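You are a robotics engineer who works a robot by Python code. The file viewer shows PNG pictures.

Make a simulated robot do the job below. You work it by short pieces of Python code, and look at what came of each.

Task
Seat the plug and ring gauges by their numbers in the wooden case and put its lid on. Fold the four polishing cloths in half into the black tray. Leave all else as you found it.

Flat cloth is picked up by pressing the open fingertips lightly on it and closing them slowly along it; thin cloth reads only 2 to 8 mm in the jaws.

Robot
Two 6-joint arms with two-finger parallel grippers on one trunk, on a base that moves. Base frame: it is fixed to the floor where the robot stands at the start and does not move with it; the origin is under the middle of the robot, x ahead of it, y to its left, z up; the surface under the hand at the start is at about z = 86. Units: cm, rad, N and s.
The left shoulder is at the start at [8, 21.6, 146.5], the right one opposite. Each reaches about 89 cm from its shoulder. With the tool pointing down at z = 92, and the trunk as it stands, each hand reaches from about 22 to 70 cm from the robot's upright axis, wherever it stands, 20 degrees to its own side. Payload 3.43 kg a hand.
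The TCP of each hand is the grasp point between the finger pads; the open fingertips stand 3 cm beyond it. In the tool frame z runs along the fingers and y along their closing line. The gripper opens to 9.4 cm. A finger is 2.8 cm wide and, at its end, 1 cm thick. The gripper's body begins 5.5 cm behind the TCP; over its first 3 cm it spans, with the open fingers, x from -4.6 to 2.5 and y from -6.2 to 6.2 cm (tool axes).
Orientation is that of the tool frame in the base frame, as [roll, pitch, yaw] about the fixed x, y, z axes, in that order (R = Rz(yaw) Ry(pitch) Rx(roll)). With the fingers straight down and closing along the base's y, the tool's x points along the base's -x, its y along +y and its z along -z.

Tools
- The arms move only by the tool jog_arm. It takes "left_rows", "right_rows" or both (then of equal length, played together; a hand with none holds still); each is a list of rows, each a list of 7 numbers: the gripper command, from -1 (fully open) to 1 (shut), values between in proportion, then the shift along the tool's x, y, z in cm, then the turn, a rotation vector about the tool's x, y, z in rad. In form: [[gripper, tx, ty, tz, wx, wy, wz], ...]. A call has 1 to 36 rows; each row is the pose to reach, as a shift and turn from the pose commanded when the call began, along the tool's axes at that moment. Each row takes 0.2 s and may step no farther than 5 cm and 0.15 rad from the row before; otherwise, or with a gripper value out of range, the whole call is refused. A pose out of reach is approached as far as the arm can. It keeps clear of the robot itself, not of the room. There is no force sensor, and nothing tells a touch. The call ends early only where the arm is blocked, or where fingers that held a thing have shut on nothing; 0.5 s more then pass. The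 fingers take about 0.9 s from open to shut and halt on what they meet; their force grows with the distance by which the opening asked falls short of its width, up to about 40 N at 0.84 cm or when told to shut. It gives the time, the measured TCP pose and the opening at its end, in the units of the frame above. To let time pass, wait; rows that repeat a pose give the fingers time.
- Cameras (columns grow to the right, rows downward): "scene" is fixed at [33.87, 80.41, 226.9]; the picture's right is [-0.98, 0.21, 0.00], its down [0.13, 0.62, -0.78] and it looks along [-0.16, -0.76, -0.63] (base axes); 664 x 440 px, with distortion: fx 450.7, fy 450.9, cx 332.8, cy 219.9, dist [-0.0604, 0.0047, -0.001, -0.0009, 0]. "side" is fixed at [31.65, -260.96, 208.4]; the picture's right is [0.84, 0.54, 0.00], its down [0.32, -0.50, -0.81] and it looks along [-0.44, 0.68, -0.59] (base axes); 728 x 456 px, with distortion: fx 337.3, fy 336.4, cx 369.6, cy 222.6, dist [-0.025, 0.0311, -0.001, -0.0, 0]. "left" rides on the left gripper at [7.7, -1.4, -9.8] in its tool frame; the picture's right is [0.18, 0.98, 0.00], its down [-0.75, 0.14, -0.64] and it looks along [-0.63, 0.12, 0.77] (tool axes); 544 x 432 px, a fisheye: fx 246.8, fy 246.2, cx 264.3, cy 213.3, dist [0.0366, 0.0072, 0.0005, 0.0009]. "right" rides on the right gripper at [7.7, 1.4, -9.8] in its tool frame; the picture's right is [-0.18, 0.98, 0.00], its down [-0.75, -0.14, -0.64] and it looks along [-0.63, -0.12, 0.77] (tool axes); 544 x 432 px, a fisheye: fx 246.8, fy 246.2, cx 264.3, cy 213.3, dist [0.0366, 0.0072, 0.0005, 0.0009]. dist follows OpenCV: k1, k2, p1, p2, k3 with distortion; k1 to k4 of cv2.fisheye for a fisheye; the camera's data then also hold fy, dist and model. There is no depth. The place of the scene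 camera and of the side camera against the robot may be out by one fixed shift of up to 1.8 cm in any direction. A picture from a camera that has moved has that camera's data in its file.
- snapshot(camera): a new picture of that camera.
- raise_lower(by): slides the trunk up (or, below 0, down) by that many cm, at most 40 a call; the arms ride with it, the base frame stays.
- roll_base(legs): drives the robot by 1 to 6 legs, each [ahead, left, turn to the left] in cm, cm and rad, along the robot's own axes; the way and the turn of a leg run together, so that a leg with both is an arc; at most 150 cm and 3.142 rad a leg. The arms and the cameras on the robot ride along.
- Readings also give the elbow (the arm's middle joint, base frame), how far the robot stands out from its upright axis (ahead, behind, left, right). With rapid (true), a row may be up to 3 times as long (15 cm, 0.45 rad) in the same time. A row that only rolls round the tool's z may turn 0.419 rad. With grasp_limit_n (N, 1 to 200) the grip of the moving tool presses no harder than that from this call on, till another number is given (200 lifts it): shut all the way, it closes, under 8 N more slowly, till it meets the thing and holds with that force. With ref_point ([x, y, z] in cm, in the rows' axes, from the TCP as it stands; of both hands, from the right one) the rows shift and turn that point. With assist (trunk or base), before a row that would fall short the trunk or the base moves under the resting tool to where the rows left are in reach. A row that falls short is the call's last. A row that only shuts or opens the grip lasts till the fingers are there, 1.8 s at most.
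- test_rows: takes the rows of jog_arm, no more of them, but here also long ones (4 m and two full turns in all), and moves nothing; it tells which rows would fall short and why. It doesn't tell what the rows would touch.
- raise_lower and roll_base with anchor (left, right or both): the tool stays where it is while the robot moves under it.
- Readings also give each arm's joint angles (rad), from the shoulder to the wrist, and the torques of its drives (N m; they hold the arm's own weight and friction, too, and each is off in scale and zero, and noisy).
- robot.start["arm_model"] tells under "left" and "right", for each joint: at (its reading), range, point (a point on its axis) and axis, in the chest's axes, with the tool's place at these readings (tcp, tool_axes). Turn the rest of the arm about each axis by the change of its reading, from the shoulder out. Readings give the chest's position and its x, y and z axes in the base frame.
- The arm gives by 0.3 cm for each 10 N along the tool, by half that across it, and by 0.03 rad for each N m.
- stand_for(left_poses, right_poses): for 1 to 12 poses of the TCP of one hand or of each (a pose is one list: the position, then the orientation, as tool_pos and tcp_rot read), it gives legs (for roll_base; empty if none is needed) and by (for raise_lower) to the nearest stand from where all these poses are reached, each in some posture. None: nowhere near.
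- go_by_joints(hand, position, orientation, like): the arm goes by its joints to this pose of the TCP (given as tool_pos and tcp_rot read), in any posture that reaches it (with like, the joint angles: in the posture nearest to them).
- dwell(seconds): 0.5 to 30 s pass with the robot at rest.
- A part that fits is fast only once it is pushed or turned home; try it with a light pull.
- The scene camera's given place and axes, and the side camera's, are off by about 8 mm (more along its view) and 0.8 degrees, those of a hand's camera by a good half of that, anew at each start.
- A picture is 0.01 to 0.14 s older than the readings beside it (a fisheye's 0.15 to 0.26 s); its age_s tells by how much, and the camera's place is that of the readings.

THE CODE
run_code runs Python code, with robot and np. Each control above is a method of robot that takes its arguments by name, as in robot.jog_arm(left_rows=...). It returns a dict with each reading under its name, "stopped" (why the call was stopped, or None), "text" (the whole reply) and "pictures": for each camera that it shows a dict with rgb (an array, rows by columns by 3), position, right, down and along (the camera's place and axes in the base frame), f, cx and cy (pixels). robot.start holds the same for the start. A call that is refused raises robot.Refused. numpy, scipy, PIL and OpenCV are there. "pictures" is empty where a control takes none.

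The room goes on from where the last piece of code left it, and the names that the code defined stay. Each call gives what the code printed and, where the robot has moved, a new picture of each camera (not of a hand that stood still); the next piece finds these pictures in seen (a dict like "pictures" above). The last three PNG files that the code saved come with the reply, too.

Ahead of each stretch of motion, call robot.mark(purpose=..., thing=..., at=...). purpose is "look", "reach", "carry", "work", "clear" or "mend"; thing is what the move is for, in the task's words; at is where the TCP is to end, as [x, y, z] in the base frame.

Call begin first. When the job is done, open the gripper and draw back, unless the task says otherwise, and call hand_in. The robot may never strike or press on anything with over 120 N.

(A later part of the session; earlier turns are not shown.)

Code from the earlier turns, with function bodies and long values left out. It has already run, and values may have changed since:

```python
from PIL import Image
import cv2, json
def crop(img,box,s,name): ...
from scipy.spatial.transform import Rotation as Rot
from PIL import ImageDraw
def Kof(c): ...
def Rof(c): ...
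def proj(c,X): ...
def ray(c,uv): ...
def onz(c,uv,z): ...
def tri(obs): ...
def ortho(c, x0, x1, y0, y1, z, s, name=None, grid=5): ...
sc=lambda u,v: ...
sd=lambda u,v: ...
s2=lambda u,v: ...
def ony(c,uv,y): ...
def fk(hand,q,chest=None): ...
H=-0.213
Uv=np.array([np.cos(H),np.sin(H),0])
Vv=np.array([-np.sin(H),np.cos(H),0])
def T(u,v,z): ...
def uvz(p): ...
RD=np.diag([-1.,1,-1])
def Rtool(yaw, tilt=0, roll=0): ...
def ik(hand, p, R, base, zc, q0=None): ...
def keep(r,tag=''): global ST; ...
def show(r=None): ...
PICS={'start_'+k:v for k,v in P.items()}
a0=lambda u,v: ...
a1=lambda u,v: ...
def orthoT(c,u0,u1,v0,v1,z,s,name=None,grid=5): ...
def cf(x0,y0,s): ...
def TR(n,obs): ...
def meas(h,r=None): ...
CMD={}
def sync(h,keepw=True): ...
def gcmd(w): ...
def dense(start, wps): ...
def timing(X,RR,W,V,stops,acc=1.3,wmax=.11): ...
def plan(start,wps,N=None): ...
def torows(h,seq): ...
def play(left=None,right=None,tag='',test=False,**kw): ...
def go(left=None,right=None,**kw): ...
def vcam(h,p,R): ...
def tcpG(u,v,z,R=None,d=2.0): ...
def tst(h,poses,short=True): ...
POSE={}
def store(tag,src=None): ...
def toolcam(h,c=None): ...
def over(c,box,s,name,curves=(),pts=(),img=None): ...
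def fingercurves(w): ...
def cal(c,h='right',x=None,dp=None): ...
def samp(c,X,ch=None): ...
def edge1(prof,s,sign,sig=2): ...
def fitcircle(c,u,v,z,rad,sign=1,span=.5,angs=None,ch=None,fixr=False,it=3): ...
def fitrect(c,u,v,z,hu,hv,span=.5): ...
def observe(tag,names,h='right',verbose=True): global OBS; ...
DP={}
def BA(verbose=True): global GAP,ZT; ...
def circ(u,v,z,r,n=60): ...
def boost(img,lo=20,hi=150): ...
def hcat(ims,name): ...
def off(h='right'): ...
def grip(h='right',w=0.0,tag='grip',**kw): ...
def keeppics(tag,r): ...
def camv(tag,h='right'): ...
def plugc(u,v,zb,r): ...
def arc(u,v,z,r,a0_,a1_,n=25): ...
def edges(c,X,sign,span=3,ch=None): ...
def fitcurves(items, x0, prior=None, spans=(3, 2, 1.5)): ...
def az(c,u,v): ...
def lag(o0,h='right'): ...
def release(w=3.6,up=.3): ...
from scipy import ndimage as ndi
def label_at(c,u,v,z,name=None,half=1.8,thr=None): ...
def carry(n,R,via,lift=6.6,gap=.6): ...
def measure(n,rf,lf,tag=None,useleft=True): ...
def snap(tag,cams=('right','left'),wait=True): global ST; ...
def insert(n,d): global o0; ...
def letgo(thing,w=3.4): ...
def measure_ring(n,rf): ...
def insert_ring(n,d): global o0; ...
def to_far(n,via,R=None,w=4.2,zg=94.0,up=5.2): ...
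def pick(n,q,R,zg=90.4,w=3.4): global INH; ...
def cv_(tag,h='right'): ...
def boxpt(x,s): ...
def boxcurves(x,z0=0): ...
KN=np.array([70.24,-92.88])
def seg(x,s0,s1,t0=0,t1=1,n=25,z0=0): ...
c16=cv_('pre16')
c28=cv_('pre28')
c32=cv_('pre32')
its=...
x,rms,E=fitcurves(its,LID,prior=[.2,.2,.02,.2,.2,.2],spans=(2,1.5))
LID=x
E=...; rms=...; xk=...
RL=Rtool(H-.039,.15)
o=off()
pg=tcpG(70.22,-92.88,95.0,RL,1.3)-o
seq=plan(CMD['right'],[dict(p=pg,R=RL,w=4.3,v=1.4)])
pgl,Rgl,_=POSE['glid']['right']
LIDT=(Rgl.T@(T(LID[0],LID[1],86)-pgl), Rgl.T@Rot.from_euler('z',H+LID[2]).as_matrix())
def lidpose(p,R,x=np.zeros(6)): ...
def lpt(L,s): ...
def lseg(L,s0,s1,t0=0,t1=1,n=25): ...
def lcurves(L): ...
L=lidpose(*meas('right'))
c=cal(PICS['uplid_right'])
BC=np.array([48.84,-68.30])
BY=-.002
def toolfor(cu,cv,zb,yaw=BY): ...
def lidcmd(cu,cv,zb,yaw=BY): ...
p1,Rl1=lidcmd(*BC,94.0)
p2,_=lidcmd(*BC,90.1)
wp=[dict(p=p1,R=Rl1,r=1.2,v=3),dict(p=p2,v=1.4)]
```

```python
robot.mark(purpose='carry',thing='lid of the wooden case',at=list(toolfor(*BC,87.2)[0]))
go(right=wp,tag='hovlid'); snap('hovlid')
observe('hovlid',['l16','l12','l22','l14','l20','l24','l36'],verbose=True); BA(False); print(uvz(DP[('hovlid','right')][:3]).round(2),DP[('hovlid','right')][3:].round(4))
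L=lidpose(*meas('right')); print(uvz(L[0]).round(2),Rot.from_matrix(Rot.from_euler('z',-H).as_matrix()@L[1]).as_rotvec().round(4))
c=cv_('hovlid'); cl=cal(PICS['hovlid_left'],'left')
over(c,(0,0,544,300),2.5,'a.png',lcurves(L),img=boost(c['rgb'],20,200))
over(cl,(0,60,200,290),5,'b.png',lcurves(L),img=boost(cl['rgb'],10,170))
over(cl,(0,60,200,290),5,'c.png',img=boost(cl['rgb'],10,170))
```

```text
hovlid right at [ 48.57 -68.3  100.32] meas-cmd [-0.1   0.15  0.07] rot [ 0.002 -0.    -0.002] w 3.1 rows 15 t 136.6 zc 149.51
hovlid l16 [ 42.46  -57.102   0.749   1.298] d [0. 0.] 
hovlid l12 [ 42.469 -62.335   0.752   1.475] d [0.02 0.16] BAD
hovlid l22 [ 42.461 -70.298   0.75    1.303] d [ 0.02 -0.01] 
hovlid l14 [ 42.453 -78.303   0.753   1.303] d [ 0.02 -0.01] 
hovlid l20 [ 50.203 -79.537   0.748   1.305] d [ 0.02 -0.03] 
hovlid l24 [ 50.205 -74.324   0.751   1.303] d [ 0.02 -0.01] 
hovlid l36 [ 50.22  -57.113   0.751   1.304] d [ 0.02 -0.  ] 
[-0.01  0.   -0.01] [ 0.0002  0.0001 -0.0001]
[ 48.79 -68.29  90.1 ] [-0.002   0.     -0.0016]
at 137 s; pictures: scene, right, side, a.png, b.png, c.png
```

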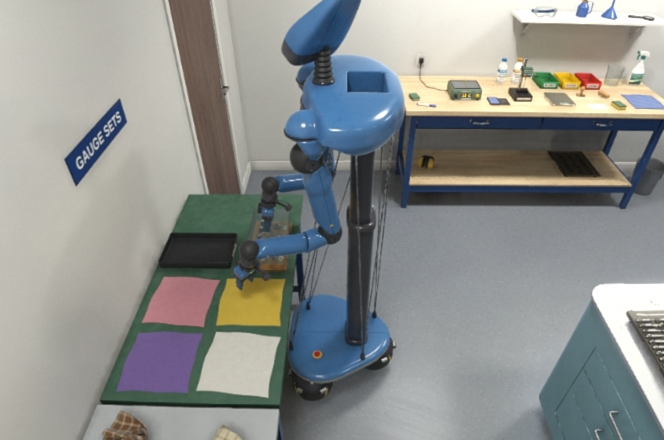

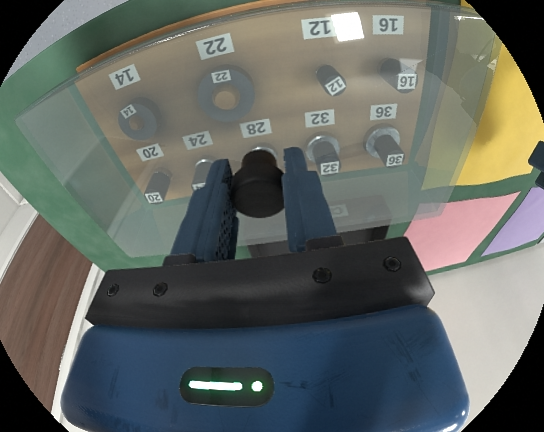

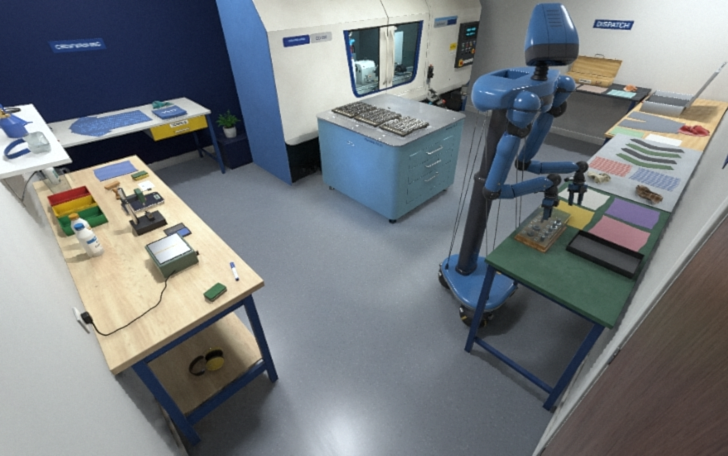

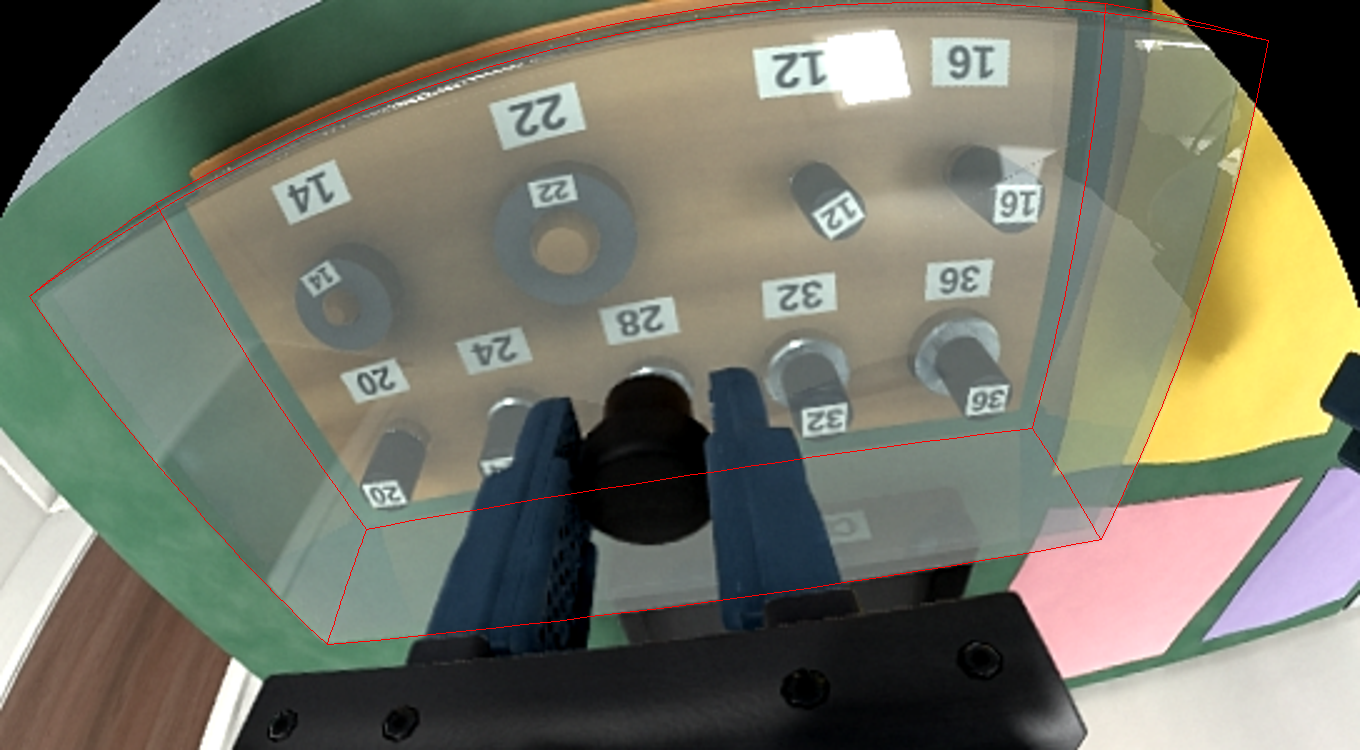

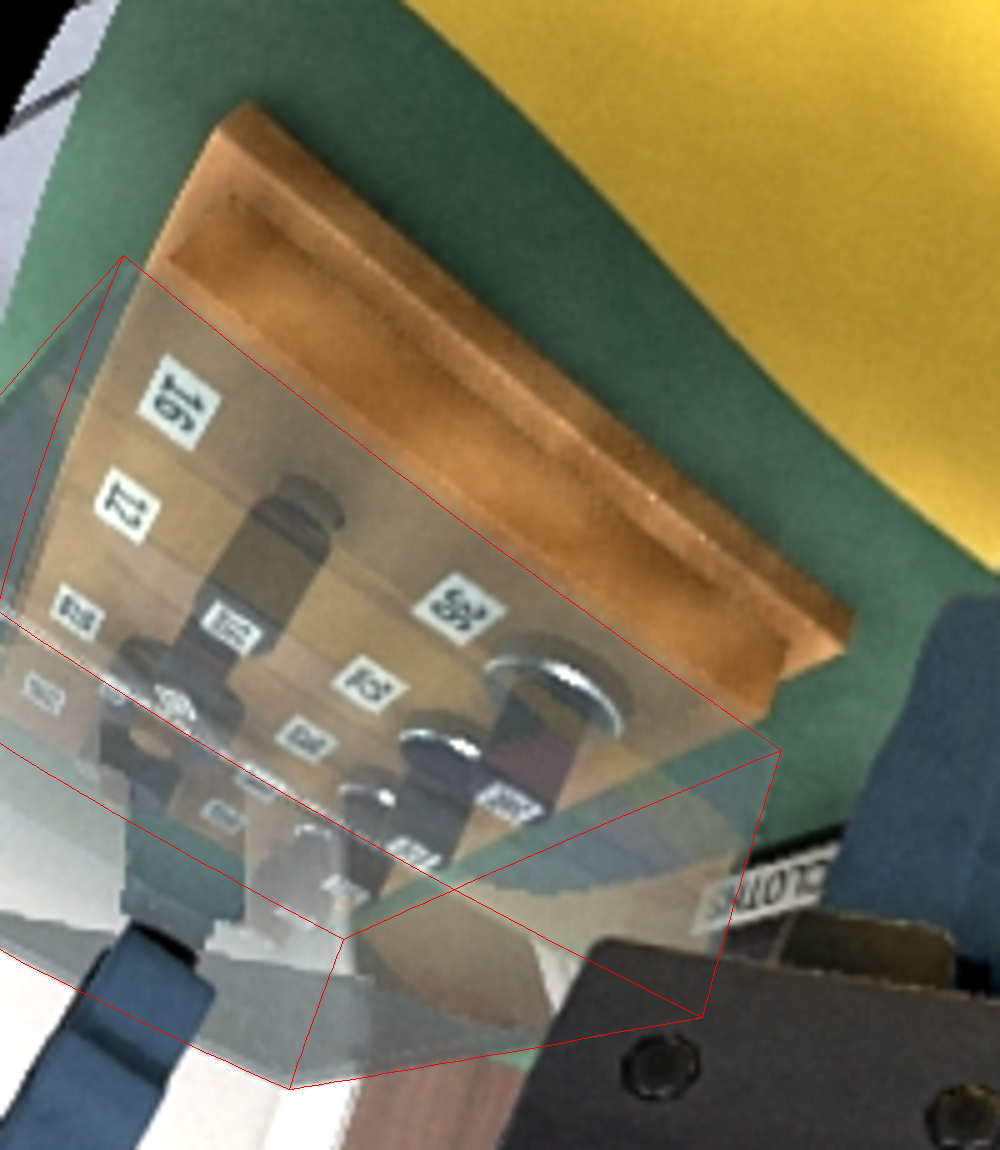

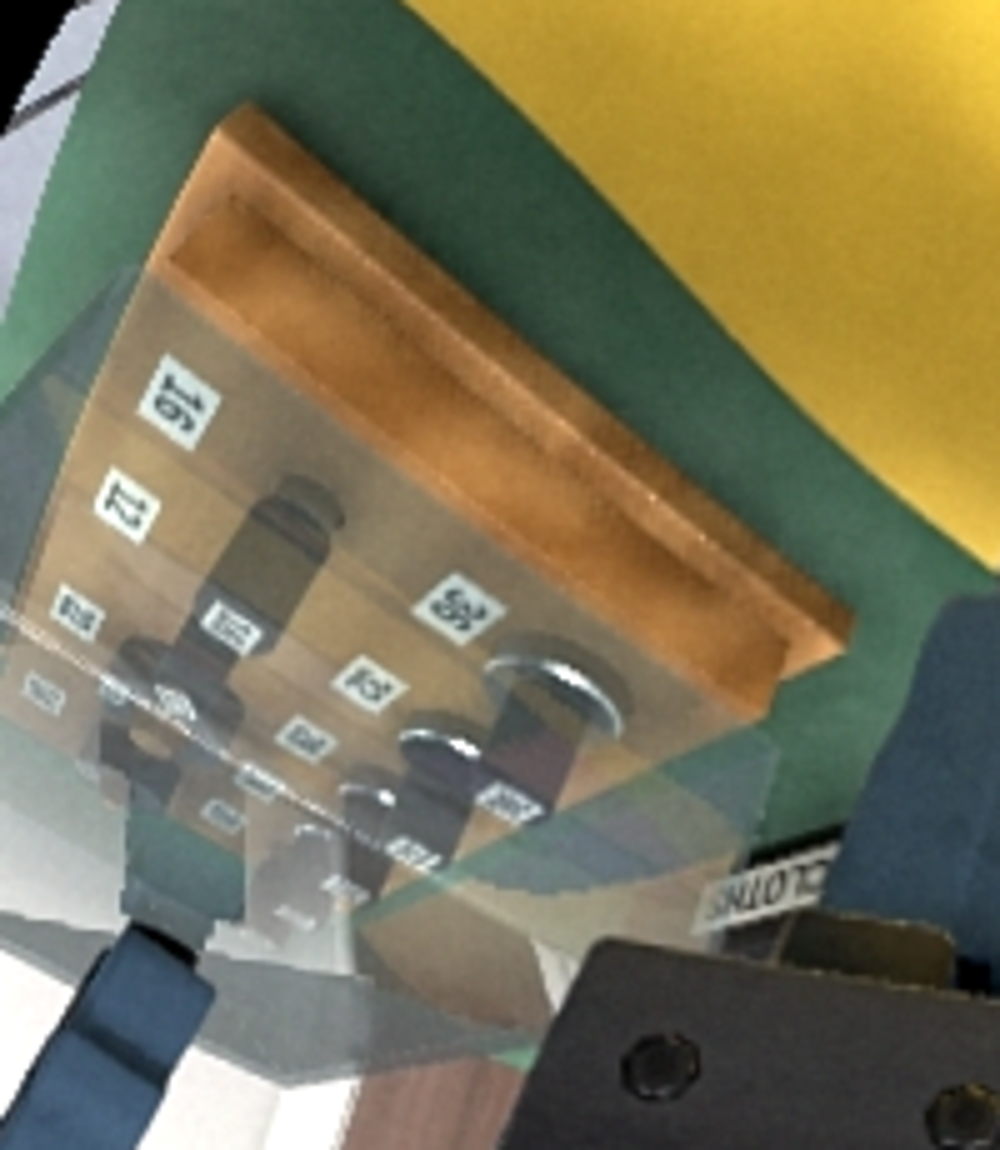

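```python
o0=off(); c0_=CMD['right'][0].copy(); Rc=CMD['right'][1]; dd=T(.02,0,0)
robot.mark(purpose='work',thing='lid of the wooden case',at=list(c0_+o0-[0,0,2.95]))
play(right=[[c0_+dd+[0,0,z],Rc,0.0] for z in (-.2,-.6,-1.0,-1.35)],tag='in'); l=lag(o0); print(l.round(2),ST['right_joint torques'])
if l[2]<.12 and np.linalg.norm(Rot.from_matrix(meas('right')[1]@Rc.T).as_rotvec())<.012:
    play(right=[[c0_+dd+[0,0,z],Rc,0.0] for z in (-1.9,-2.5,-3.0,-3.35)],tag='seat'); l=lag(o0); print(l.round(2),ST['right_joint torques'])
snap('seatlid'); L=lidpose(*meas('right')); print(uvz(L[0]).round(2))
cl=cal(PICS['seatlid_left'],'left')
over(cl,(0,60,200,290),5,'b.png',lcurves(L),img=boost(cl['rgb'],10,170))
```

```text
in right at [ 48.62 -68.37  98.96] meas-cmd [-0.08  0.08  0.06] rot [ 0.002 -0.    -0.002] w 3.1 rows 4 t 138.2 zc 149.51
[ 0.01 -0.06 -0.02] [-0.64, 4.53, -0.14, 8.53, -0.3, 0.27, -0.03]
seat right at [ 48.63 -68.36  97.42] meas-cmd [-0.07  0.08  0.52] rot [ 0.002 -0.    -0.002] w 3.1 rows 4 t 139.3 zc 149.54
[ 0.02 -0.06  0.44] [-0.75, 2.13, -0.08, 4.1, 0.11, 0.35, 0.0]
[ 48.85 -68.35  87.19]
at 140 s; pictures: scene, right, side, b.png
```

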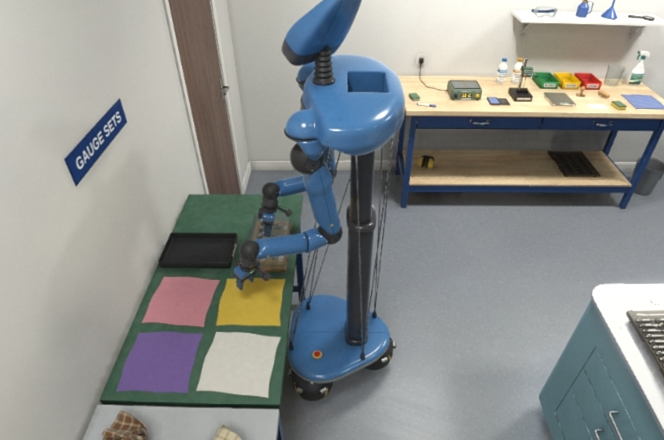

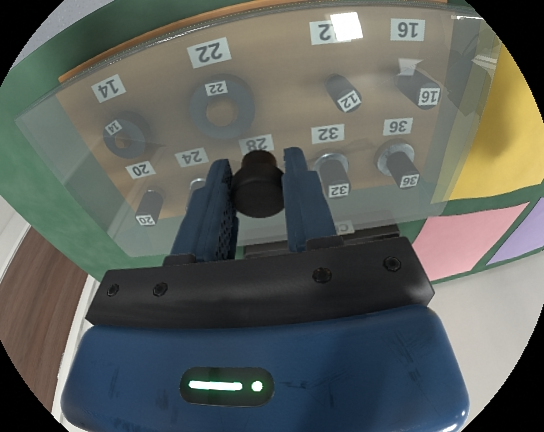

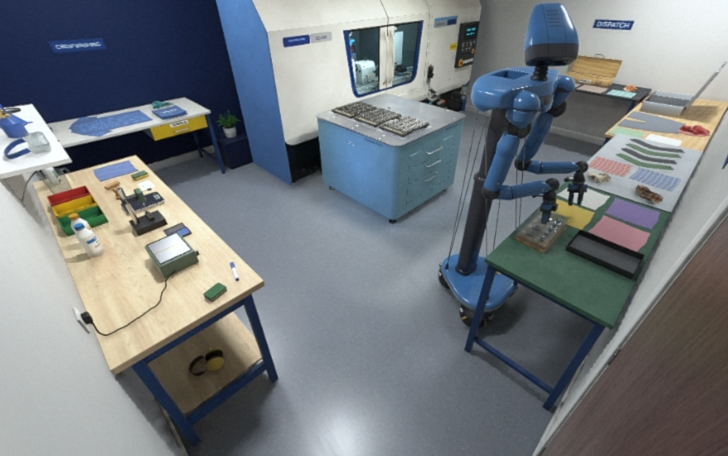

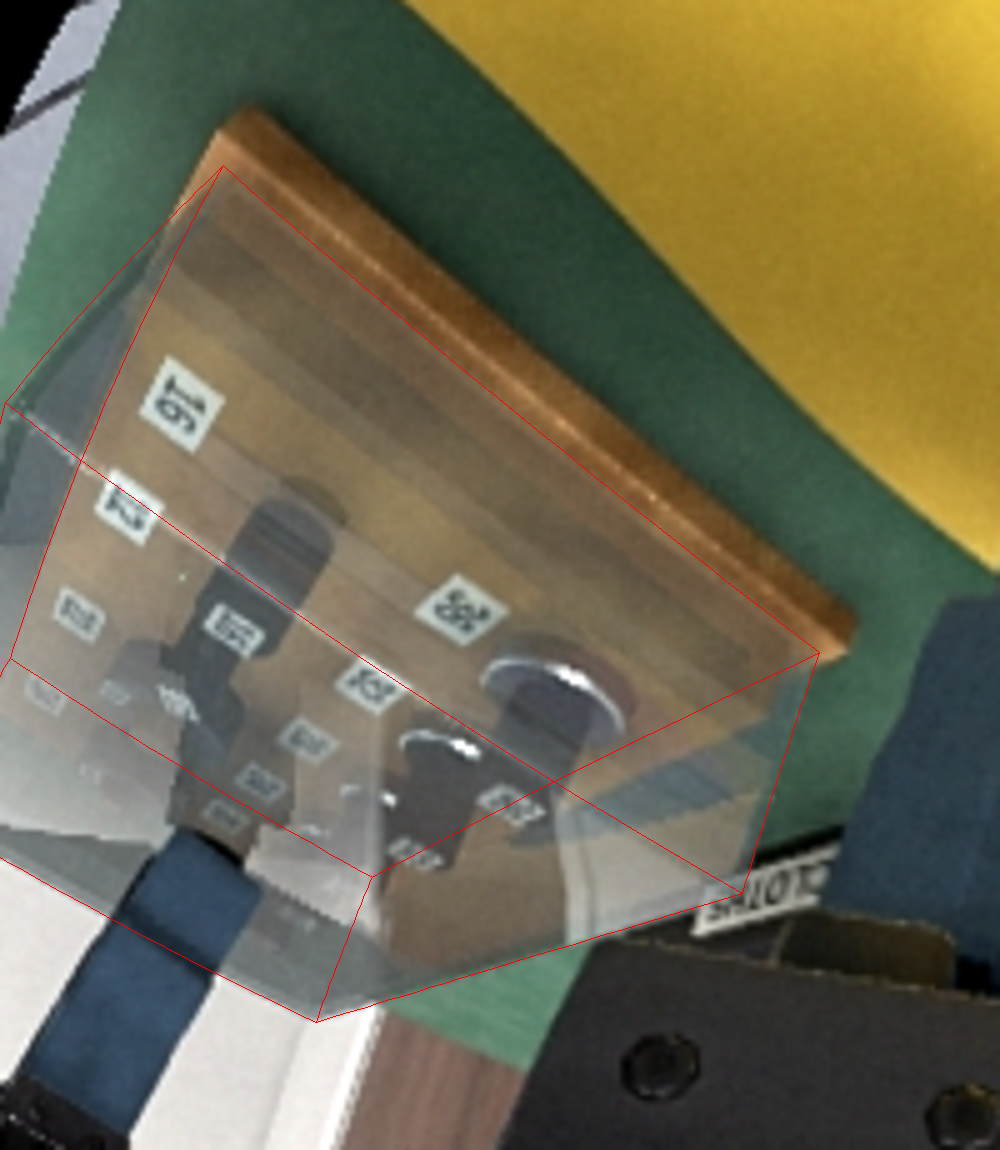

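```python
def mosaic(lst,u0,u1,v0,v1,z,s,name,grid=5):
    W=int((v1-v0)*s); Hh=int((u1-u0)*s); vs=v1-(np.arange(W)+.5)/s; us=u1-(np.arange(Hh)+.5)/s
    V,U=np.meshgrid(vs,us); X=U.ravel()[:,None]*Uv+V.ravel()[:,None]*Vv+np.array([0,0,z])
    out=np.zeros((Hh,W,3),np.uint8); best=np.full((Hh,W),1e9)
    for c in lst:
        uv=proj(c,X).astype(np.float32); mx,my=uv[:,0].reshape(Hh,W),uv[:,1].reshape(Hh,W)
        im=cv2.remap(c['rgb'],mx,my,cv2.INTER_CUBIC); g=im.astype(int)
        bad=(np.hypot(mx-c['cx'],my-c['cy'])>283)|(mx<1)|(mx>542)|(my<1)|((my>232)&(mx>65)&(mx<470))|((my>135)&(mx>90)&(mx<450)&(g[...,2]>g[...,0]+15)&(g[...,2]>g[...,1]+5)&(g[...,1]>g[...,0]))
        bad=ndi.binary_dilation(bad,iterations=3)
        d=np.linalg.norm(X-c['position'],axis=1).reshape(Hh,W)**2/(c['position'][2]-z)+1e6*bad
        m=d<best; out[m]=im[m]; best[m]=d[m]
    I=Image.fromarray(out); D=ImageDraw.Draw(I,'RGBA')
    for x in np.arange(np.ceil(u0/grid)*grid,u1,grid):
        D.line([(0,(u1-x)*s),(W,(u1-x)*s)],fill=(255,255,255,60)); D.text((2,(u1-x)*s),'%g'%x,fill=(255,60,60,255))
    for y in np.arange(np.ceil(v0/grid)*grid,v1,grid):
        D.line([((v1-y)*s,0),((v1-y)*s,Hh)],fill=(255,255,255,60)); D.text(((v1-y)*s+2,2),'%g'%y,fill=(255,60,60,255))
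    I.save(name); return out
mosaic([cv_('start','left'),cv_('leg1','left'),cv_('leg2','left'),cv_('pre36','left'),cv_('start'),cv_('hov16')],35,100,-78,12,86.15,15,'a.png');
```

```text
at 140 s; pictures: a.png
```

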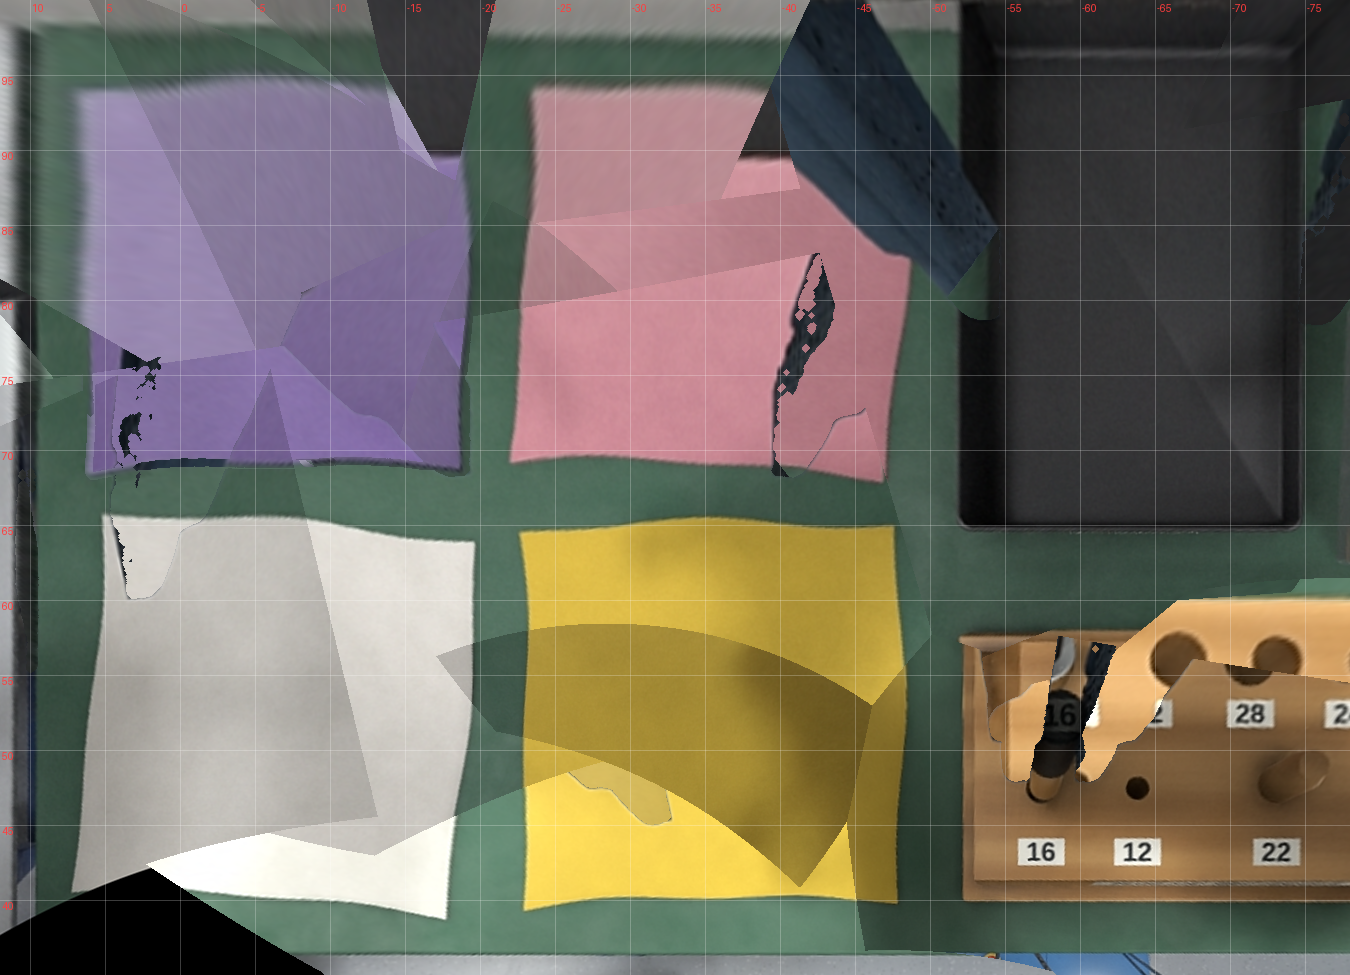

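```python
def Rc_(yaw,pitch=0,roll=0):
    # yaw: direction of the fold line against u; roll>0: wrist leans to the line's left; pitch>0: wrist leans back along the line
    return Rot.from_euler('z',H+yaw).as_matrix()@Rot.from_euler('x',-roll).as_matrix()@Rot.from_euler('y',-pitch).as_matrix()@RD
print(uvz(-Rc_(0,.2,.5)[:,2]).round(2))
def pair(cu,cv,z,yaw,roll=0,s=18,pl=0,pr=0,rollr=None):
    d=np.cos(yaw)*Uv+np.sin(yaw)*Vv; out={}
    for h,sg,pt,ro in (('left',1,pl,roll),('right',-1,pr,roll if rollr is None else rollr)):
        R=Rc_(yaw,pt,ro); out[h]=(T(cu,cv,z)+sg*s/2*d-3*R[:,2],R)
    return out
def chest_now():
    A=np.array(ST['chest axes']); p=np.array(ST['chest position']); return p,np.arctan2(A[1][0],A[0][0])
print(chest_now(),uvz(chest_now()[0]))
def emu(pose,st):
    # st=(ub,vb,psi,zc): same pose against the chest, at the present stand
    pc,hc=chest_now(); Rb=Rot.from_euler('z',hc-(H+st[2])).as_matrix()
    return pc+Rb@(pose[0]-T(st[0],st[1],st[3])),Rb@pose[1]
def etest(prs,st,n=230):
    rows={h+'_rows':torows(h,[[*emu(p[h],st),1.0] for p in prs]) for h in ('left','right')}
    return robot.test_rows(**rows)['text'].replace('\n',' ')[:n]
def segd(a,b,c,d):
    t=np.linspace(0,1,15)[:,None]; A=a+t*(b-a);B=c+t*(d-c); return np.linalg.norm(A[:,None]-B[None],axis=2).min()
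def model(pr,st):
    b=T(st[0],st[1],0); base=(b[0],b[1],H+st[2]); Rb=Rot.from_euler('z',base[2]).as_matrix(); out={};P_={}
    for h in ('left','right'):
        q,e,el=ik(h,*pr[h],base,st[3]); pts,_=fk(h,q); P_[h]=[Rb@p+[b[0],b[1],st[3]] for p in pts]; out[h]=(round(e,1),q[[0,1,3,4,5,6]].round(2).tolist(),el.round(0).tolist())
    dmin=min(segd(P_['left'][i],P_['left'][j],P_['right'][k],P_['right'][l]) for i,j in ((3,5),(5,7)) for k,l in ((3,5),(5,7)))
    return out,round(dmin,1)
for st in ((20,-36,-.52,137),(20,-33,-.7,137),(20,-30,-.8,136)):
    print(st)
    for nm,pr in (('over',pair(80,-62,101.5,0,.3,pr=.1)),('start',pair(80,-70.5,97,0,.45,pr=.1)),('end',pair(80,-59.5,87.5,0,.45,pr=.1))):
        print(' ',nm,model(pr,st))
```

```text
[-0.2   0.47  0.86]
(array([  5.16, -67.22, 149.51]), np.float64(0.22479751650307134)) [ 19.25323068 -64.61011614 149.51      ]
(20, -36, -0.52, 137)
  over ({'left': (0.0, [-0.06, 0.88, 1.03, 0.25, -1.74, 0.65], [63.0, -38.0, 117.0]), 'right': (0.9, [-0.59, 0.61, 1.52, -0.34, -2.01, -0.12], [40.0, -57.0, 109.0])}, np.float64(11.5))
  start ({'left': (0.0, [-0.13, 1.01, 0.59, 0.36, -1.33, 0.61], [64.0, -41.0, 121.0]), 'right': (0.0, [-0.49, 0.55, 1.45, -0.46, -1.85, -0.22], [38.0, -59.0, 108.0])}, np.float64(12.4))
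  end ({'left': (0.0, [0.02, 0.72, 0.85, 0.4, -1.36, 0.46], [61.0, -34.0, 112.0]), 'right': (0.0, [-0.7, 0.52, 1.2, -0.46, -1.68, 0.09], [37.0, -55.0, 107.0])}, np.float64(10.0))
(20, -33, -0.7, 137)
  over ({'left': (0.0, [0.1, 0.81, 1.18, 0.25, -1.8, 0.68], [64.0, -38.0, 115.0]), 'right': (0.0, [-0.69, 0.72, 1.34, -0.32, -1.93, -0.16], [39.0, -55.0, 112.0])}, np.float64(12.2))
  start ({'left': (0.0, [0.03, 0.89, 0.83, 0.35, -1.44, 0.67], [64.0, -40.0, 117.0]), 'right': (0.0, [-0.6, 0.68, 1.23, -0.44, -1.73, -0.23], [38.0, -57.0, 111.0])}, np.float64(12.6))
  end ({'left': (0.0, [0.19, 0.63, 1.02, 0.39, -1.43, 0.5], [61.0, -34.0, 110.0]), 'right': (0.0, [-0.79, 0.65, 0.99, -0.46, -1.57, 0.06], [37.0, -52.0, 110.0])}, np.float64(10.1))
(20, -30, -0.8, 136)
  over ({'left': (0.0, [0.18, 0.81, 1.21, 0.25, -1.83, 0.71], [64.0, -37.0, 114.0]), 'right': (0.0, [-0.73, 0.8, 1.22, -0.3, -1.88, -0.2], [39.0, -53.0, 113.0])}, np.float64(12.6))
  start ({'left': (0.0, [0.11, 0.88, 0.88, 0.34, -1.47, 0.71], [64.0, -40.0, 116.0]), 'right': (0.0, [-0.64, 0.77, 1.09, -0.43, -1.67, -0.27], [38.0, -55.0, 113.0])}, np.float64(13.0))
  end ({'left': (0.0, [0.26, 0.61, 1.08, 0.39, -1.46, 0.54], [62.0, -33.0, 108.0]), 'right': (0.0, [-0.82, 0.72, 0.88, -0.45, -1.51, 0.01], [37.0, -50.0, 111.0])}, np.float64(10.5))
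at 140 s; pictures: none, as the robot has not moved
```

```python
def chest_now():
    A=np.array(ST['chest axes']); p=np.array(ST['chest position']); return p,np.arctan2(A[0][1],A[0][0])
def neutral(st):
    b=T(st[0],st[1],0); f=np.array([np.cos(H+st[2]),np.sin(H+st[2]),0]); l=np.array([-f[1],f[0],0])
    return {'left':(b+52*f+16*l+[0,0,st[3]-44],Rtool(H+st[2],.1)),'right':(b+48*f-16*l+[0,0,st[3]-44],Rtool(H+st[2],.1))}
for st in ((20,-36,-.52,137),(20,-33,-.7,137),(20,-30,-.8,136)):
    for s,pr_ in ((18,.1),(19,.2)):
        prs=[neutral(st),pair(80,-70.5,97,0,.45,s=s,pr=pr_),pair(80,-65,92,0,.45,s=s,pr=pr_),pair(80,-59.5,87.5,0,.45,s=s,pr=pr_),pair(80,-56,91,0,.45,s=s,pr=pr_)]
        print(st,s,pr_,etest(prs,st,330))
```

```text
(20, -36, -0.52, 137) 18 0.1 every row is in reach
(20, -36, -0.52, 137) 19 0.2 every row is in reach
(20, -33, -0.7, 137) 18 0.1 every row is in reach
(20, -33, -0.7, 137) 19 0.2 every row is in reach
(20, -30, -0.8, 136) 18 0.1 every row is in reach
(20, -30, -0.8, 136) 19 0.2 every row is in reach
at 140 s; pictures: scene, side
```

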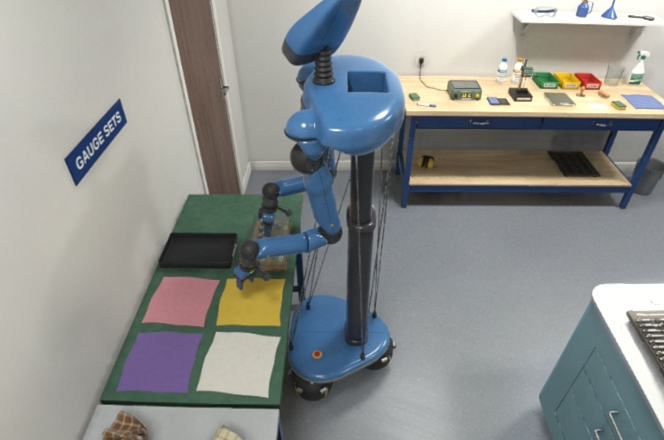

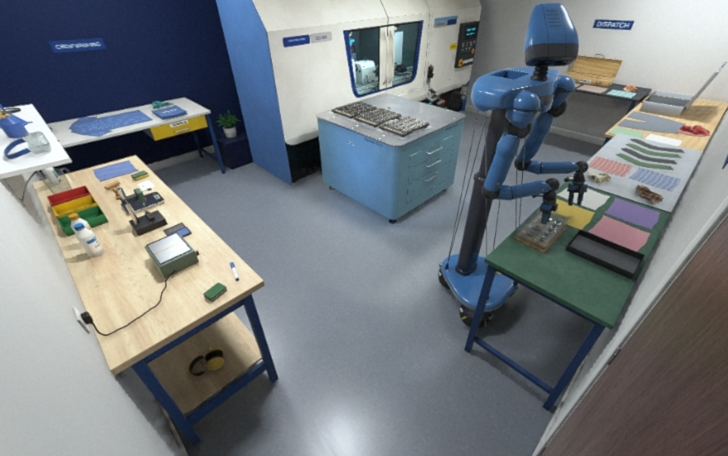

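```python
CL={'pink':(81.4,-35.4,-.055),'yellow':(52.5,-35.5,.0),'purple':(81.6,-6.3,0.0),'white':(52.5,-6.3,-.075)}
def short(t):
    return 'ok' if t.startswith('every') else t.replace('hand would fall short','').replace('(1 is at the shoulder)','')[:150]
for st in ((20.5,-40,-.3,136),(20.5,-42,-.2,135),(20.5,-38,-.35,134),(20.5,-44,-.1,134)):
    print(st)
    for pl,pr_ in ((0,.1),(.15,.25)):
        prs=[neutral(st),pair(80,-70.5,97,0,.45,s=19,pl=pl,pr=pr_),pair(80,-59.5,87.5,0,.45,s=19,pl=pl,pr=pr_),pair(80,-56,91,0,.45,s=19,pl=pl,pr=pr_)]
        print('  lay',pl,pr_,[model(p,st)[1] for p in prs[1:]],model(prs[1],st)[0]['left'][1][2],short(etest(prs,st)))
    for n in ('pink','yellow'):
        cu,cv,a=CL[n]; prs=[neutral(st),pair(cu,cv,90,a+np.pi/2,s=19),pair(cu,cv,85.8,a+np.pi/2,s=19)]
        m=model(prs[2],st); print('  ',n,m[0]['left'][1][2],m[0]['right'][1][2],short(etest(prs,st)))
```

```text
(20.5, -40, -0.3, 136)
  lay 0 0.1 [np.float64(13.0), np.float64(10.6), np.float64(8.7)] 0.22 left : row 2 (row 2: the arm is stretched; short by 1.1 cm and 0.017 rad; another posture of the arm reaches the last pose; with assist the robot look
  lay 0.15 0.25 [np.float64(13.0), np.float64(10.4), np.float64(9.3)] 0.64 ok
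   pink 1.51 0.57 ok
   yellow 2.38 1.95 left : row 2 (row 2: joint 5 at its end ; short by 17.0 cm and 1.204 rad; another posture of the arm reaches the last pose; with assist the robot look
(20.5, -42, -0.2, 135)
  lay 0 0.1 [np.float64(13.1), np.float64(11.0), np.float64(8.3)] 0.22 left : row 2, 3 (row 2: the arm is stretched; short by 2.4 cm and 0.035 rad; another posture of the arm reaches the last pose; with assist the robot l
  lay 0.15 0.25 [np.float64(12.7), np.float64(10.1), np.float64(8.9)] 0.51 ok
   pink 1.46 0.81 ok
   yellow 2.37 2.0 left : row 2 (row 2: joint 5 at its end ; short by 17.2 cm and 1.239 rad; another posture of the arm reaches the last pose; with assist the robot look
(20.5, -38, -0.35, 134)
  lay 0 0.1 [np.float64(13.3), np.float64(10.4), np.float64(9.2)] 0.22 left : row 2 (row 2: the arm is stretched; short by 0.5 cm and 0.0 rad; another posture of the arm reaches the last pose; with assist the robot looks 
  lay 0.15 0.25 [np.float64(13.4), np.float64(10.8), np.float64(10.0)] 0.7 ok
   pink 1.59 0.61 left : row 2 (row 2: joint 5 at its end ; short by 5.2 cm and 0.576 rad; another posture of the arm reaches the last pose; with assist the robot looks
   yellow 2.44 1.99 left : row 2 (row 2: joint 5 at its end ; short by 19.4 cm and 1.379 rad; another posture of the arm reaches the last pose; with assist the robot look
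(20.5, -44, -0.1, 134)
  lay 0 0.1 [np.float64(13.4), np.float64(11.2), np.float64(8.6)] 0.22 left : row 2, 3 (row 2: the arm is stretched; short by 3.9 cm and 0.052 rad; another posture of the arm reaches the last pose; with assist the robot l
  lay 0.15 0.25 [np.float64(12.9), np.float64(9.7), np.float64(8.3)] 0.22 right : row 2 (row 2: joint 5 at its end ; short by 6.3 cm and 0.279 rad; another posture of the arm reaches the last pose; with assist the robot look
   pink 1.39 0.97 ok
   yellow 2.35 2.05 left : row 2, 3 (row 2: joint 5 at its end ; short by 16.7 cm and 1.239 rad; no clear posture reaches the last pose from here; it does with the base 1
at 140 s; pictures: scene, side
```

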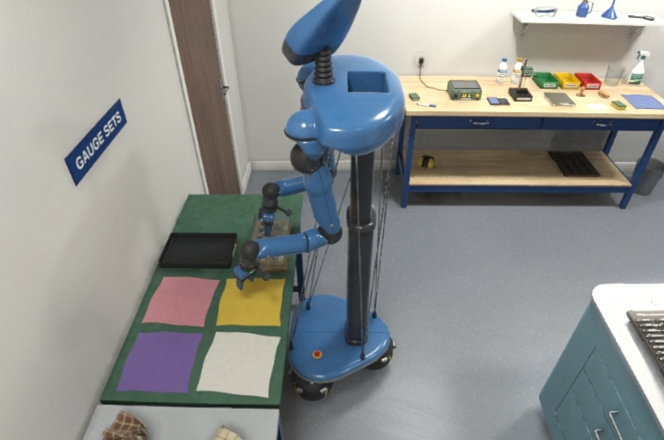

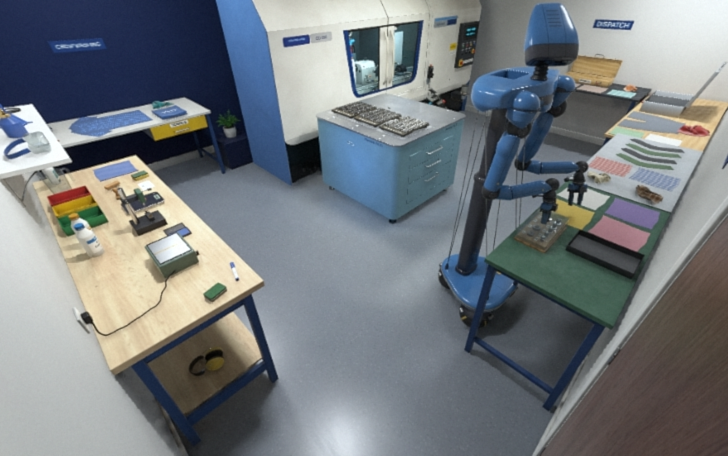

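```python
# pair state: [cu,cv,z,yaw,roll,s,pl,pr,w]  (fingertip line; table frame)
def PS(cu,cv,z,yaw,roll=0,s=18,pl=0,pr=0,w=0): return np.array([cu,cv,z,yaw,roll,s,pl,pr,w],float)
def poses(x): return pair(x[0],x[1],x[2],x[3],x[4],x[5],x[6],x[7])
def xfer(x,a,b):
    # pair state x at stand a, after the base has gone to stand b
    y=x.copy(); d=x[:2]-np.array(a[:2]); t=b[2]-a[2]; y[:2]=np.array(b[:2])+np.array([[np.cos(t),-np.sin(t)],[np.sin(t),np.cos(t)]])@d; y[3]+=t; y[2]+=b[3]-a[3]; return y
def pplan(x0,wps,acc=1.0):
    Xs=np.array([x0]+[w[0] for w in wps]); rad=[0]+[w[1] for w in wps]; vs=[None]+[w[2] for w in wps]; n=len(wps)
    S=np.linspace(0,n,n*60+1); lin=lambda s:np.array([np.interp(s,np.arange(n+1),Xs[:,k]) for k in range(Xs.shape[1])]).T; X=lin(S)
    Ls=[max(np.linalg.norm(Xs[i+1,:3]-Xs[i,:3]),9*abs(Xs[i+1,3]-Xs[i,3]),1e-6) for i in range(n)]
    for i in range(1,n):
        if rad[i]>0:
            a=min(rad[i]/Ls[i-1],1.0 if rad[i-1]==0 else .5); b=min(rad[i]/Ls[i],1.0 if rad[i+1]==0 else .5)
            m=(S>=i-a)&(S<=i+b); s=S[m]; t=np.where(s<i,.5*(s-(i-a))/a,.5+.5*(s-i)/b)[:,None]
            X[m]=(1-t)**2*lin(np.array([i-a]))[0]+2*t*(1-t)*Xs[i]+t**2*lin(np.array([i+b]))[0]
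    PP=[poses(x) for x in X]; V=np.array([vs[min(int(s)+1,n)] for s in S]); ds=np.abs(np.diff(X[:,8]))*1.5+1e-7
    for h in ('left','right'):
        p=np.array([q[h][0] for q in PP]); R=Rot.from_matrix(np.array([q[h][1] for q in PP]))
        ds=np.maximum(ds,np.maximum(np.linalg.norm(np.diff(p,axis=0),axis=1),(R[1:]*R[:-1].inv()).magnitude()*4/.13))
    v=V.astype(float); v[0]=.3; v[-1]=.3
    for i in range(1,n):
        if rad[i]==0: v[i*60]=min(v[i*60],.7)
    for i in range(1,len(v)): v[i]=min(v[i],np.sqrt(v[i-1]**2+2*acc*ds[i-1]))
    for i in range(len(v)-2,-1,-1): v[i]=min(v[i],np.sqrt(v[i+1]**2+2*acc*ds[i]))
    t=np.r_[0,np.cumsum(ds/(.5*(v[1:]+v[:-1])))]; N=max(int(np.ceil(t[-1]-.05)),1)
    return [np.array([np.interp(t[-1]*k/N,t,X[:,j]) for j in range(X.shape[1])]) for k in range(1,N+1)]
def margins(x,st):
    m,d=model(poses(x),st); return 'L e%.1f el%.2f wr%.2f | R e%.1f el%.2f wr%.2f | gap %.1f'%(m['left'][0],m['left'][1][2],m['left'][1][4],m['right'][0],m['right'][1][2],m['right'][1][4],d)
for zc in (136,138):
    SL=(20,-34,-.66,zc); SP=(20,-34,0,zc); SU=(19.5,-34,.27,zc); SY=(-4,-35,0,zc)
    print('trunk',zc)
    for nm,x,st in (('pink',PS(81.4,-35.4,85.8,1.52),SP),('purple',PS(81.6,-6.3,85.8,1.57),SU),('yellow',PS(52.5,-35.5,85.8,1.57),SY),('yel lift',PS(53,-35.5,96,1.57,.3),SY),('yel ready',PS(52.5,-35.5,96,1.57,.2),SY),('pink lift',PS(81.4,-35.4,97,1.52,.25),SP),
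        ('carry',PS(75,-60,101,.3,.45,pr=.12),SL),('over',PS(80,-61,101,0,.45,pr=.15),SL),('start',PS(80,-70.5,97,0,.45,pr=.12),SL),('end',PS(80,-59.5,87.5,0,.45,pr=.1),SL),('out',PS(80,-56,93,0,.45,pr=.1),SL)):
        print('  ',nm.ljust(10),margins(x,st))
cs=PICS['leg1_scene']; print('cabinet corner',uvz(onz(cs,(595,288),90)).round(0),uvz(onz(cs,(541,402),3)).round(0))
print('wall: plug shadow check, table far edge',uvz(onz(cv_('pre14'),(72,255),86)).round(1))
```

```text
trunk 136
   pink       L e0.0 el1.11 wr-1.72 | R e0.0 el1.20 wr-1.75 | gap 18.0
   purple     L e0.0 el0.58 wr-1.47 | R e0.0 el0.64 wr-1.50 | gap 17.6
   yellow     L e0.0 el1.40 wr-1.83 | R e0.0 el1.41 wr-1.84 | gap 18.0
   yel lift   L e0.0 el1.83 wr-1.89 | R e0.0 el1.84 wr-1.90 | gap 18.0
   yel ready  L e0.0 el1.77 wr-1.98 | R e0.0 el1.79 wr-1.98 | gap 18.0
   pink lift  L e0.0 el1.61 wr-1.88 | R e0.0 el1.67 wr-1.91 | gap 18.0
   carry      L e0.0 el1.71 wr-1.85 | R e0.0 el1.74 wr-1.94 | gap 16.8
   over       L e0.0 el1.28 wr-1.77 | R e0.0 el1.42 wr-1.92 | gap 12.2
   start      L e0.0 el0.84 wr-1.46 | R e0.0 el1.33 wr-1.78 | gap 12.8
   end        L e0.0 el1.03 wr-1.45 | R e0.0 el1.07 wr-1.63 | gap 9.9
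   out        L e0.0 el1.27 wr-1.66 | R e0.0 el1.18 wr-1.78 | gap 9.5
trunk 138
   pink       L e0.0 el1.05 wr-1.65 | R e0.0 el1.14 wr-1.69 | gap 18.0
   purple     L e0.0 el0.41 wr-1.35 | R e0.0 el0.50 wr-1.40 | gap 17.6
   yellow     L e0.0 el1.34 wr-1.77 | R e0.0 el1.36 wr-1.78 | gap 18.0
   yel lift   L e0.0 el1.80 wr-1.84 | R e0.0 el1.81 wr-1.84 | gap 18.0
   yel ready  L e0.0 el1.74 wr-1.93 | R e0.0 el1.75 wr-1.93 | gap 18.0
   pink lift  L e0.0 el1.58 wr-1.83 | R e0.0 el1.64 wr-1.86 | gap 18.0
   carry      L e0.0 el1.68 wr-1.80 | R e0.0 el1.71 wr-1.89 | gap 16.7
   over       L e0.0 el1.25 wr-1.72 | R e0.0 el1.39 wr-1.87 | gap 11.9
   start      L e0.0 el0.78 wr-1.40 | R e0.0 el1.29 wr-1.73 | gap 12.8
   end        L e0.0 el0.96 wr-1.39 | R e0.0 el1.00 wr-1.57 | gap 10.0
   out        L e0.0 el1.23 wr-1.61 | R e0.0 el1.14 wr-1.73 | gap 9.2
cabinet corner [-92. -39.  90.] [-95. -36.   3.]
wall: plug shadow check, table far edge [  97.9 -109.5   86. ]
at 140 s; pictures: none, as the robot has not moved
```

```python
ZC=137.0
SL=(20,-34,-.66,ZC); SP=(20,-34,0,ZC); SU=(19.5,-34,.27,ZC); SY=(-4,-35,0,ZC)
def stand_now():
    pc,hc=chest_now(); q=uvz(pc); return (q[0],q[1],hc-H,q[2])
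def ptest(x0,wps,st,pre=()):
    seq=pplan(x0,wps); seq=seq[::-1][::max(1,(len(seq)+27)//28)][::-1]
    xm=x0.copy(); n0=neutral(st)
    return short(etest([n0]+[poses(p) for p in pre]+[poses(x0)]+[poses(x) for x in seq],st,400)),len(seq)
x0=PS(81.4,-35.4,85.8,1.52); carry_rel=PS(75,-60,101,.3,.45,pr=.12)
up=x0.copy(); up[2]=99.5; up[4]=.35
print('pink',ptest(x0,[(up,4,2.5),(xfer(carry_rel,SL,SP),0,3)],SP)); print(xfer(carry_rel,SL,SP).round(2))
lay=[(PS(80,-70.5,101,0,.45,pr=.12),3,3),(PS(80,-70.5,97,0,.45,pr=.12),1,2),(PS(80,-59.5,87.5,0,.45,pr=.1),0,2),(PS(80,-57,91,0,.45,pr=.1,w=3),2,2),(PS(78,-57,96,.15,.35,pr=.1,w=4),5,3),(xfer(PS(52.5,-35.5,97,1.57,.25,w=4.2),SY,SL),0,4)]
print('lay',ptest(carry_rel,lay,SL))
now=stand_now(); print(np.round(now,3))
xr=xfer(PS(81.4,-35.4,90,1.52,w=4.2),SP,now); pr=poses(xr); print(xr.round(2))
Lw=[dict(p=pr['left'][0],R=pr['left'][1],w=4.2)]
Rw=[dict(p=CMD['right'][0]+[0,0,6.0],r=2,v=2.5,w=4.6),dict(p=pr['right'][0],R=pr['right'][1],w=4.2)]
print(go(left=Lw,right=Rw,test=True)['text'])
```

```text
pink ('ok', 14)
[ 79.39 -20.82 101.     0.96   0.45  18.     0.     0.12   0.  ]
lay ('ok', 28)
[ 19.253 -64.61   -0.012 149.51 ]
[ 80.63 -66.73 102.51   1.51   0.    18.     0.     0.     4.2 ]
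every row is in reach
at 140 s; pictures: scene, side
```

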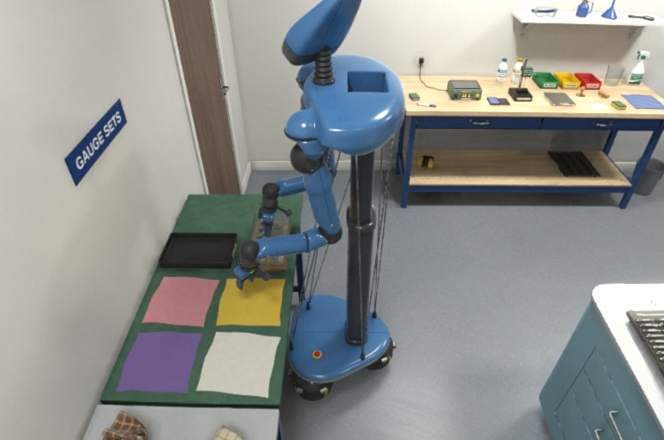

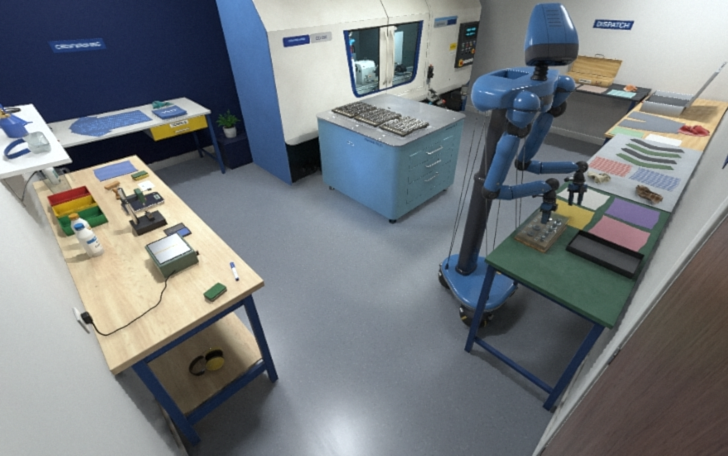

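```python
def base_to(st,tag='base'):
    a=stand_now(); th=st[2]-a[2]; d=np.array(st[:2])-np.array(a[:2]); t=-(a[2]+th/2)
    c=np.array([[np.cos(t),-np.sin(t)],[np.sin(t),np.cos(t)]])@d*(1 if abs(th)<1e-4 else (th/2)/np.sin(th/2))
    r=keep(robot.roll_base(legs=[[float(c[0]),float(c[1]),float(th)]]),tag); b=stand_now()
    sync('left');sync('right'); print('stand',np.round(b,3),'t',ST['time_s'],ST['stands out']); return a,b
robot.mark(purpose='clear',thing='lid of the wooden case',at=list(CMD['right'][0]+[0,0,6]))
play(right=release(4.6,.44)[1:],tag='rel')
Rw=[dict(p=CMD['right'][0]+[0,0,5.6],r=2,v=2.5,w=4.6),dict(p=pr['right'][0],R=pr['right'][1],w=4.2)]
robot.mark(purpose='reach',thing='pink polishing cloth',at=list(poses(PS(81.4,-35.4,86,1.52))['right'][0]))
go(left=Lw,right=Rw,tag='ready')
if not ST.get('stopped'):
    base_to(SP)
    if not ST.get('stopped'):
        PICS['hipink_right']=robot.snapshot(camera='right')['pictures']['right'];PICS['hipink_left']=robot.snapshot(camera='left')['pictures']['left']
        r=keep(robot.raise_lower(by=ZC-ST['chest position'][2]),'down'); sync('left');sync('right'); snap('prepink'); show()
```

```text
rel right at [ 48.64 -68.35  97.4 ] meas-cmd [-0.06  0.09  0.06] rot [ 0.001 -0.002 -0.002] w 4.61 rows 1 t 140.6 zc 149.5
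ready left at [ 81.15 -57.56 105.49] meas-cmd [-0.04  0.2  -0.02] rot [-0.005 -0.004 -0.002] w 4.3 rows 23 t 146.3 zc 149.51
ready right at [ 79.91 -75.58 105.61] meas-cmd [-0.16  0.13  0.1 ] rot [ 0.002 -0.001 -0.002] w 4.3 rows 23 t 146.3 zc 149.51
stand [ 19.921 -33.731   0.003 149.51 ] t 148.7 [67.0, 36.0, 35.0, 37.0]
t 151.3 base uv [ 19.71 -33.43] h -0.209 zc 136.98
  left [ 81.54 -25.43  93.02] [-3.136 -0.004 -1.833] w 4.3
  right [ 80.68 -43.44  93.07] [ 3.142  0.002 -1.833] w 4.3
at 151 s; pictures: scene, right, left, side
```

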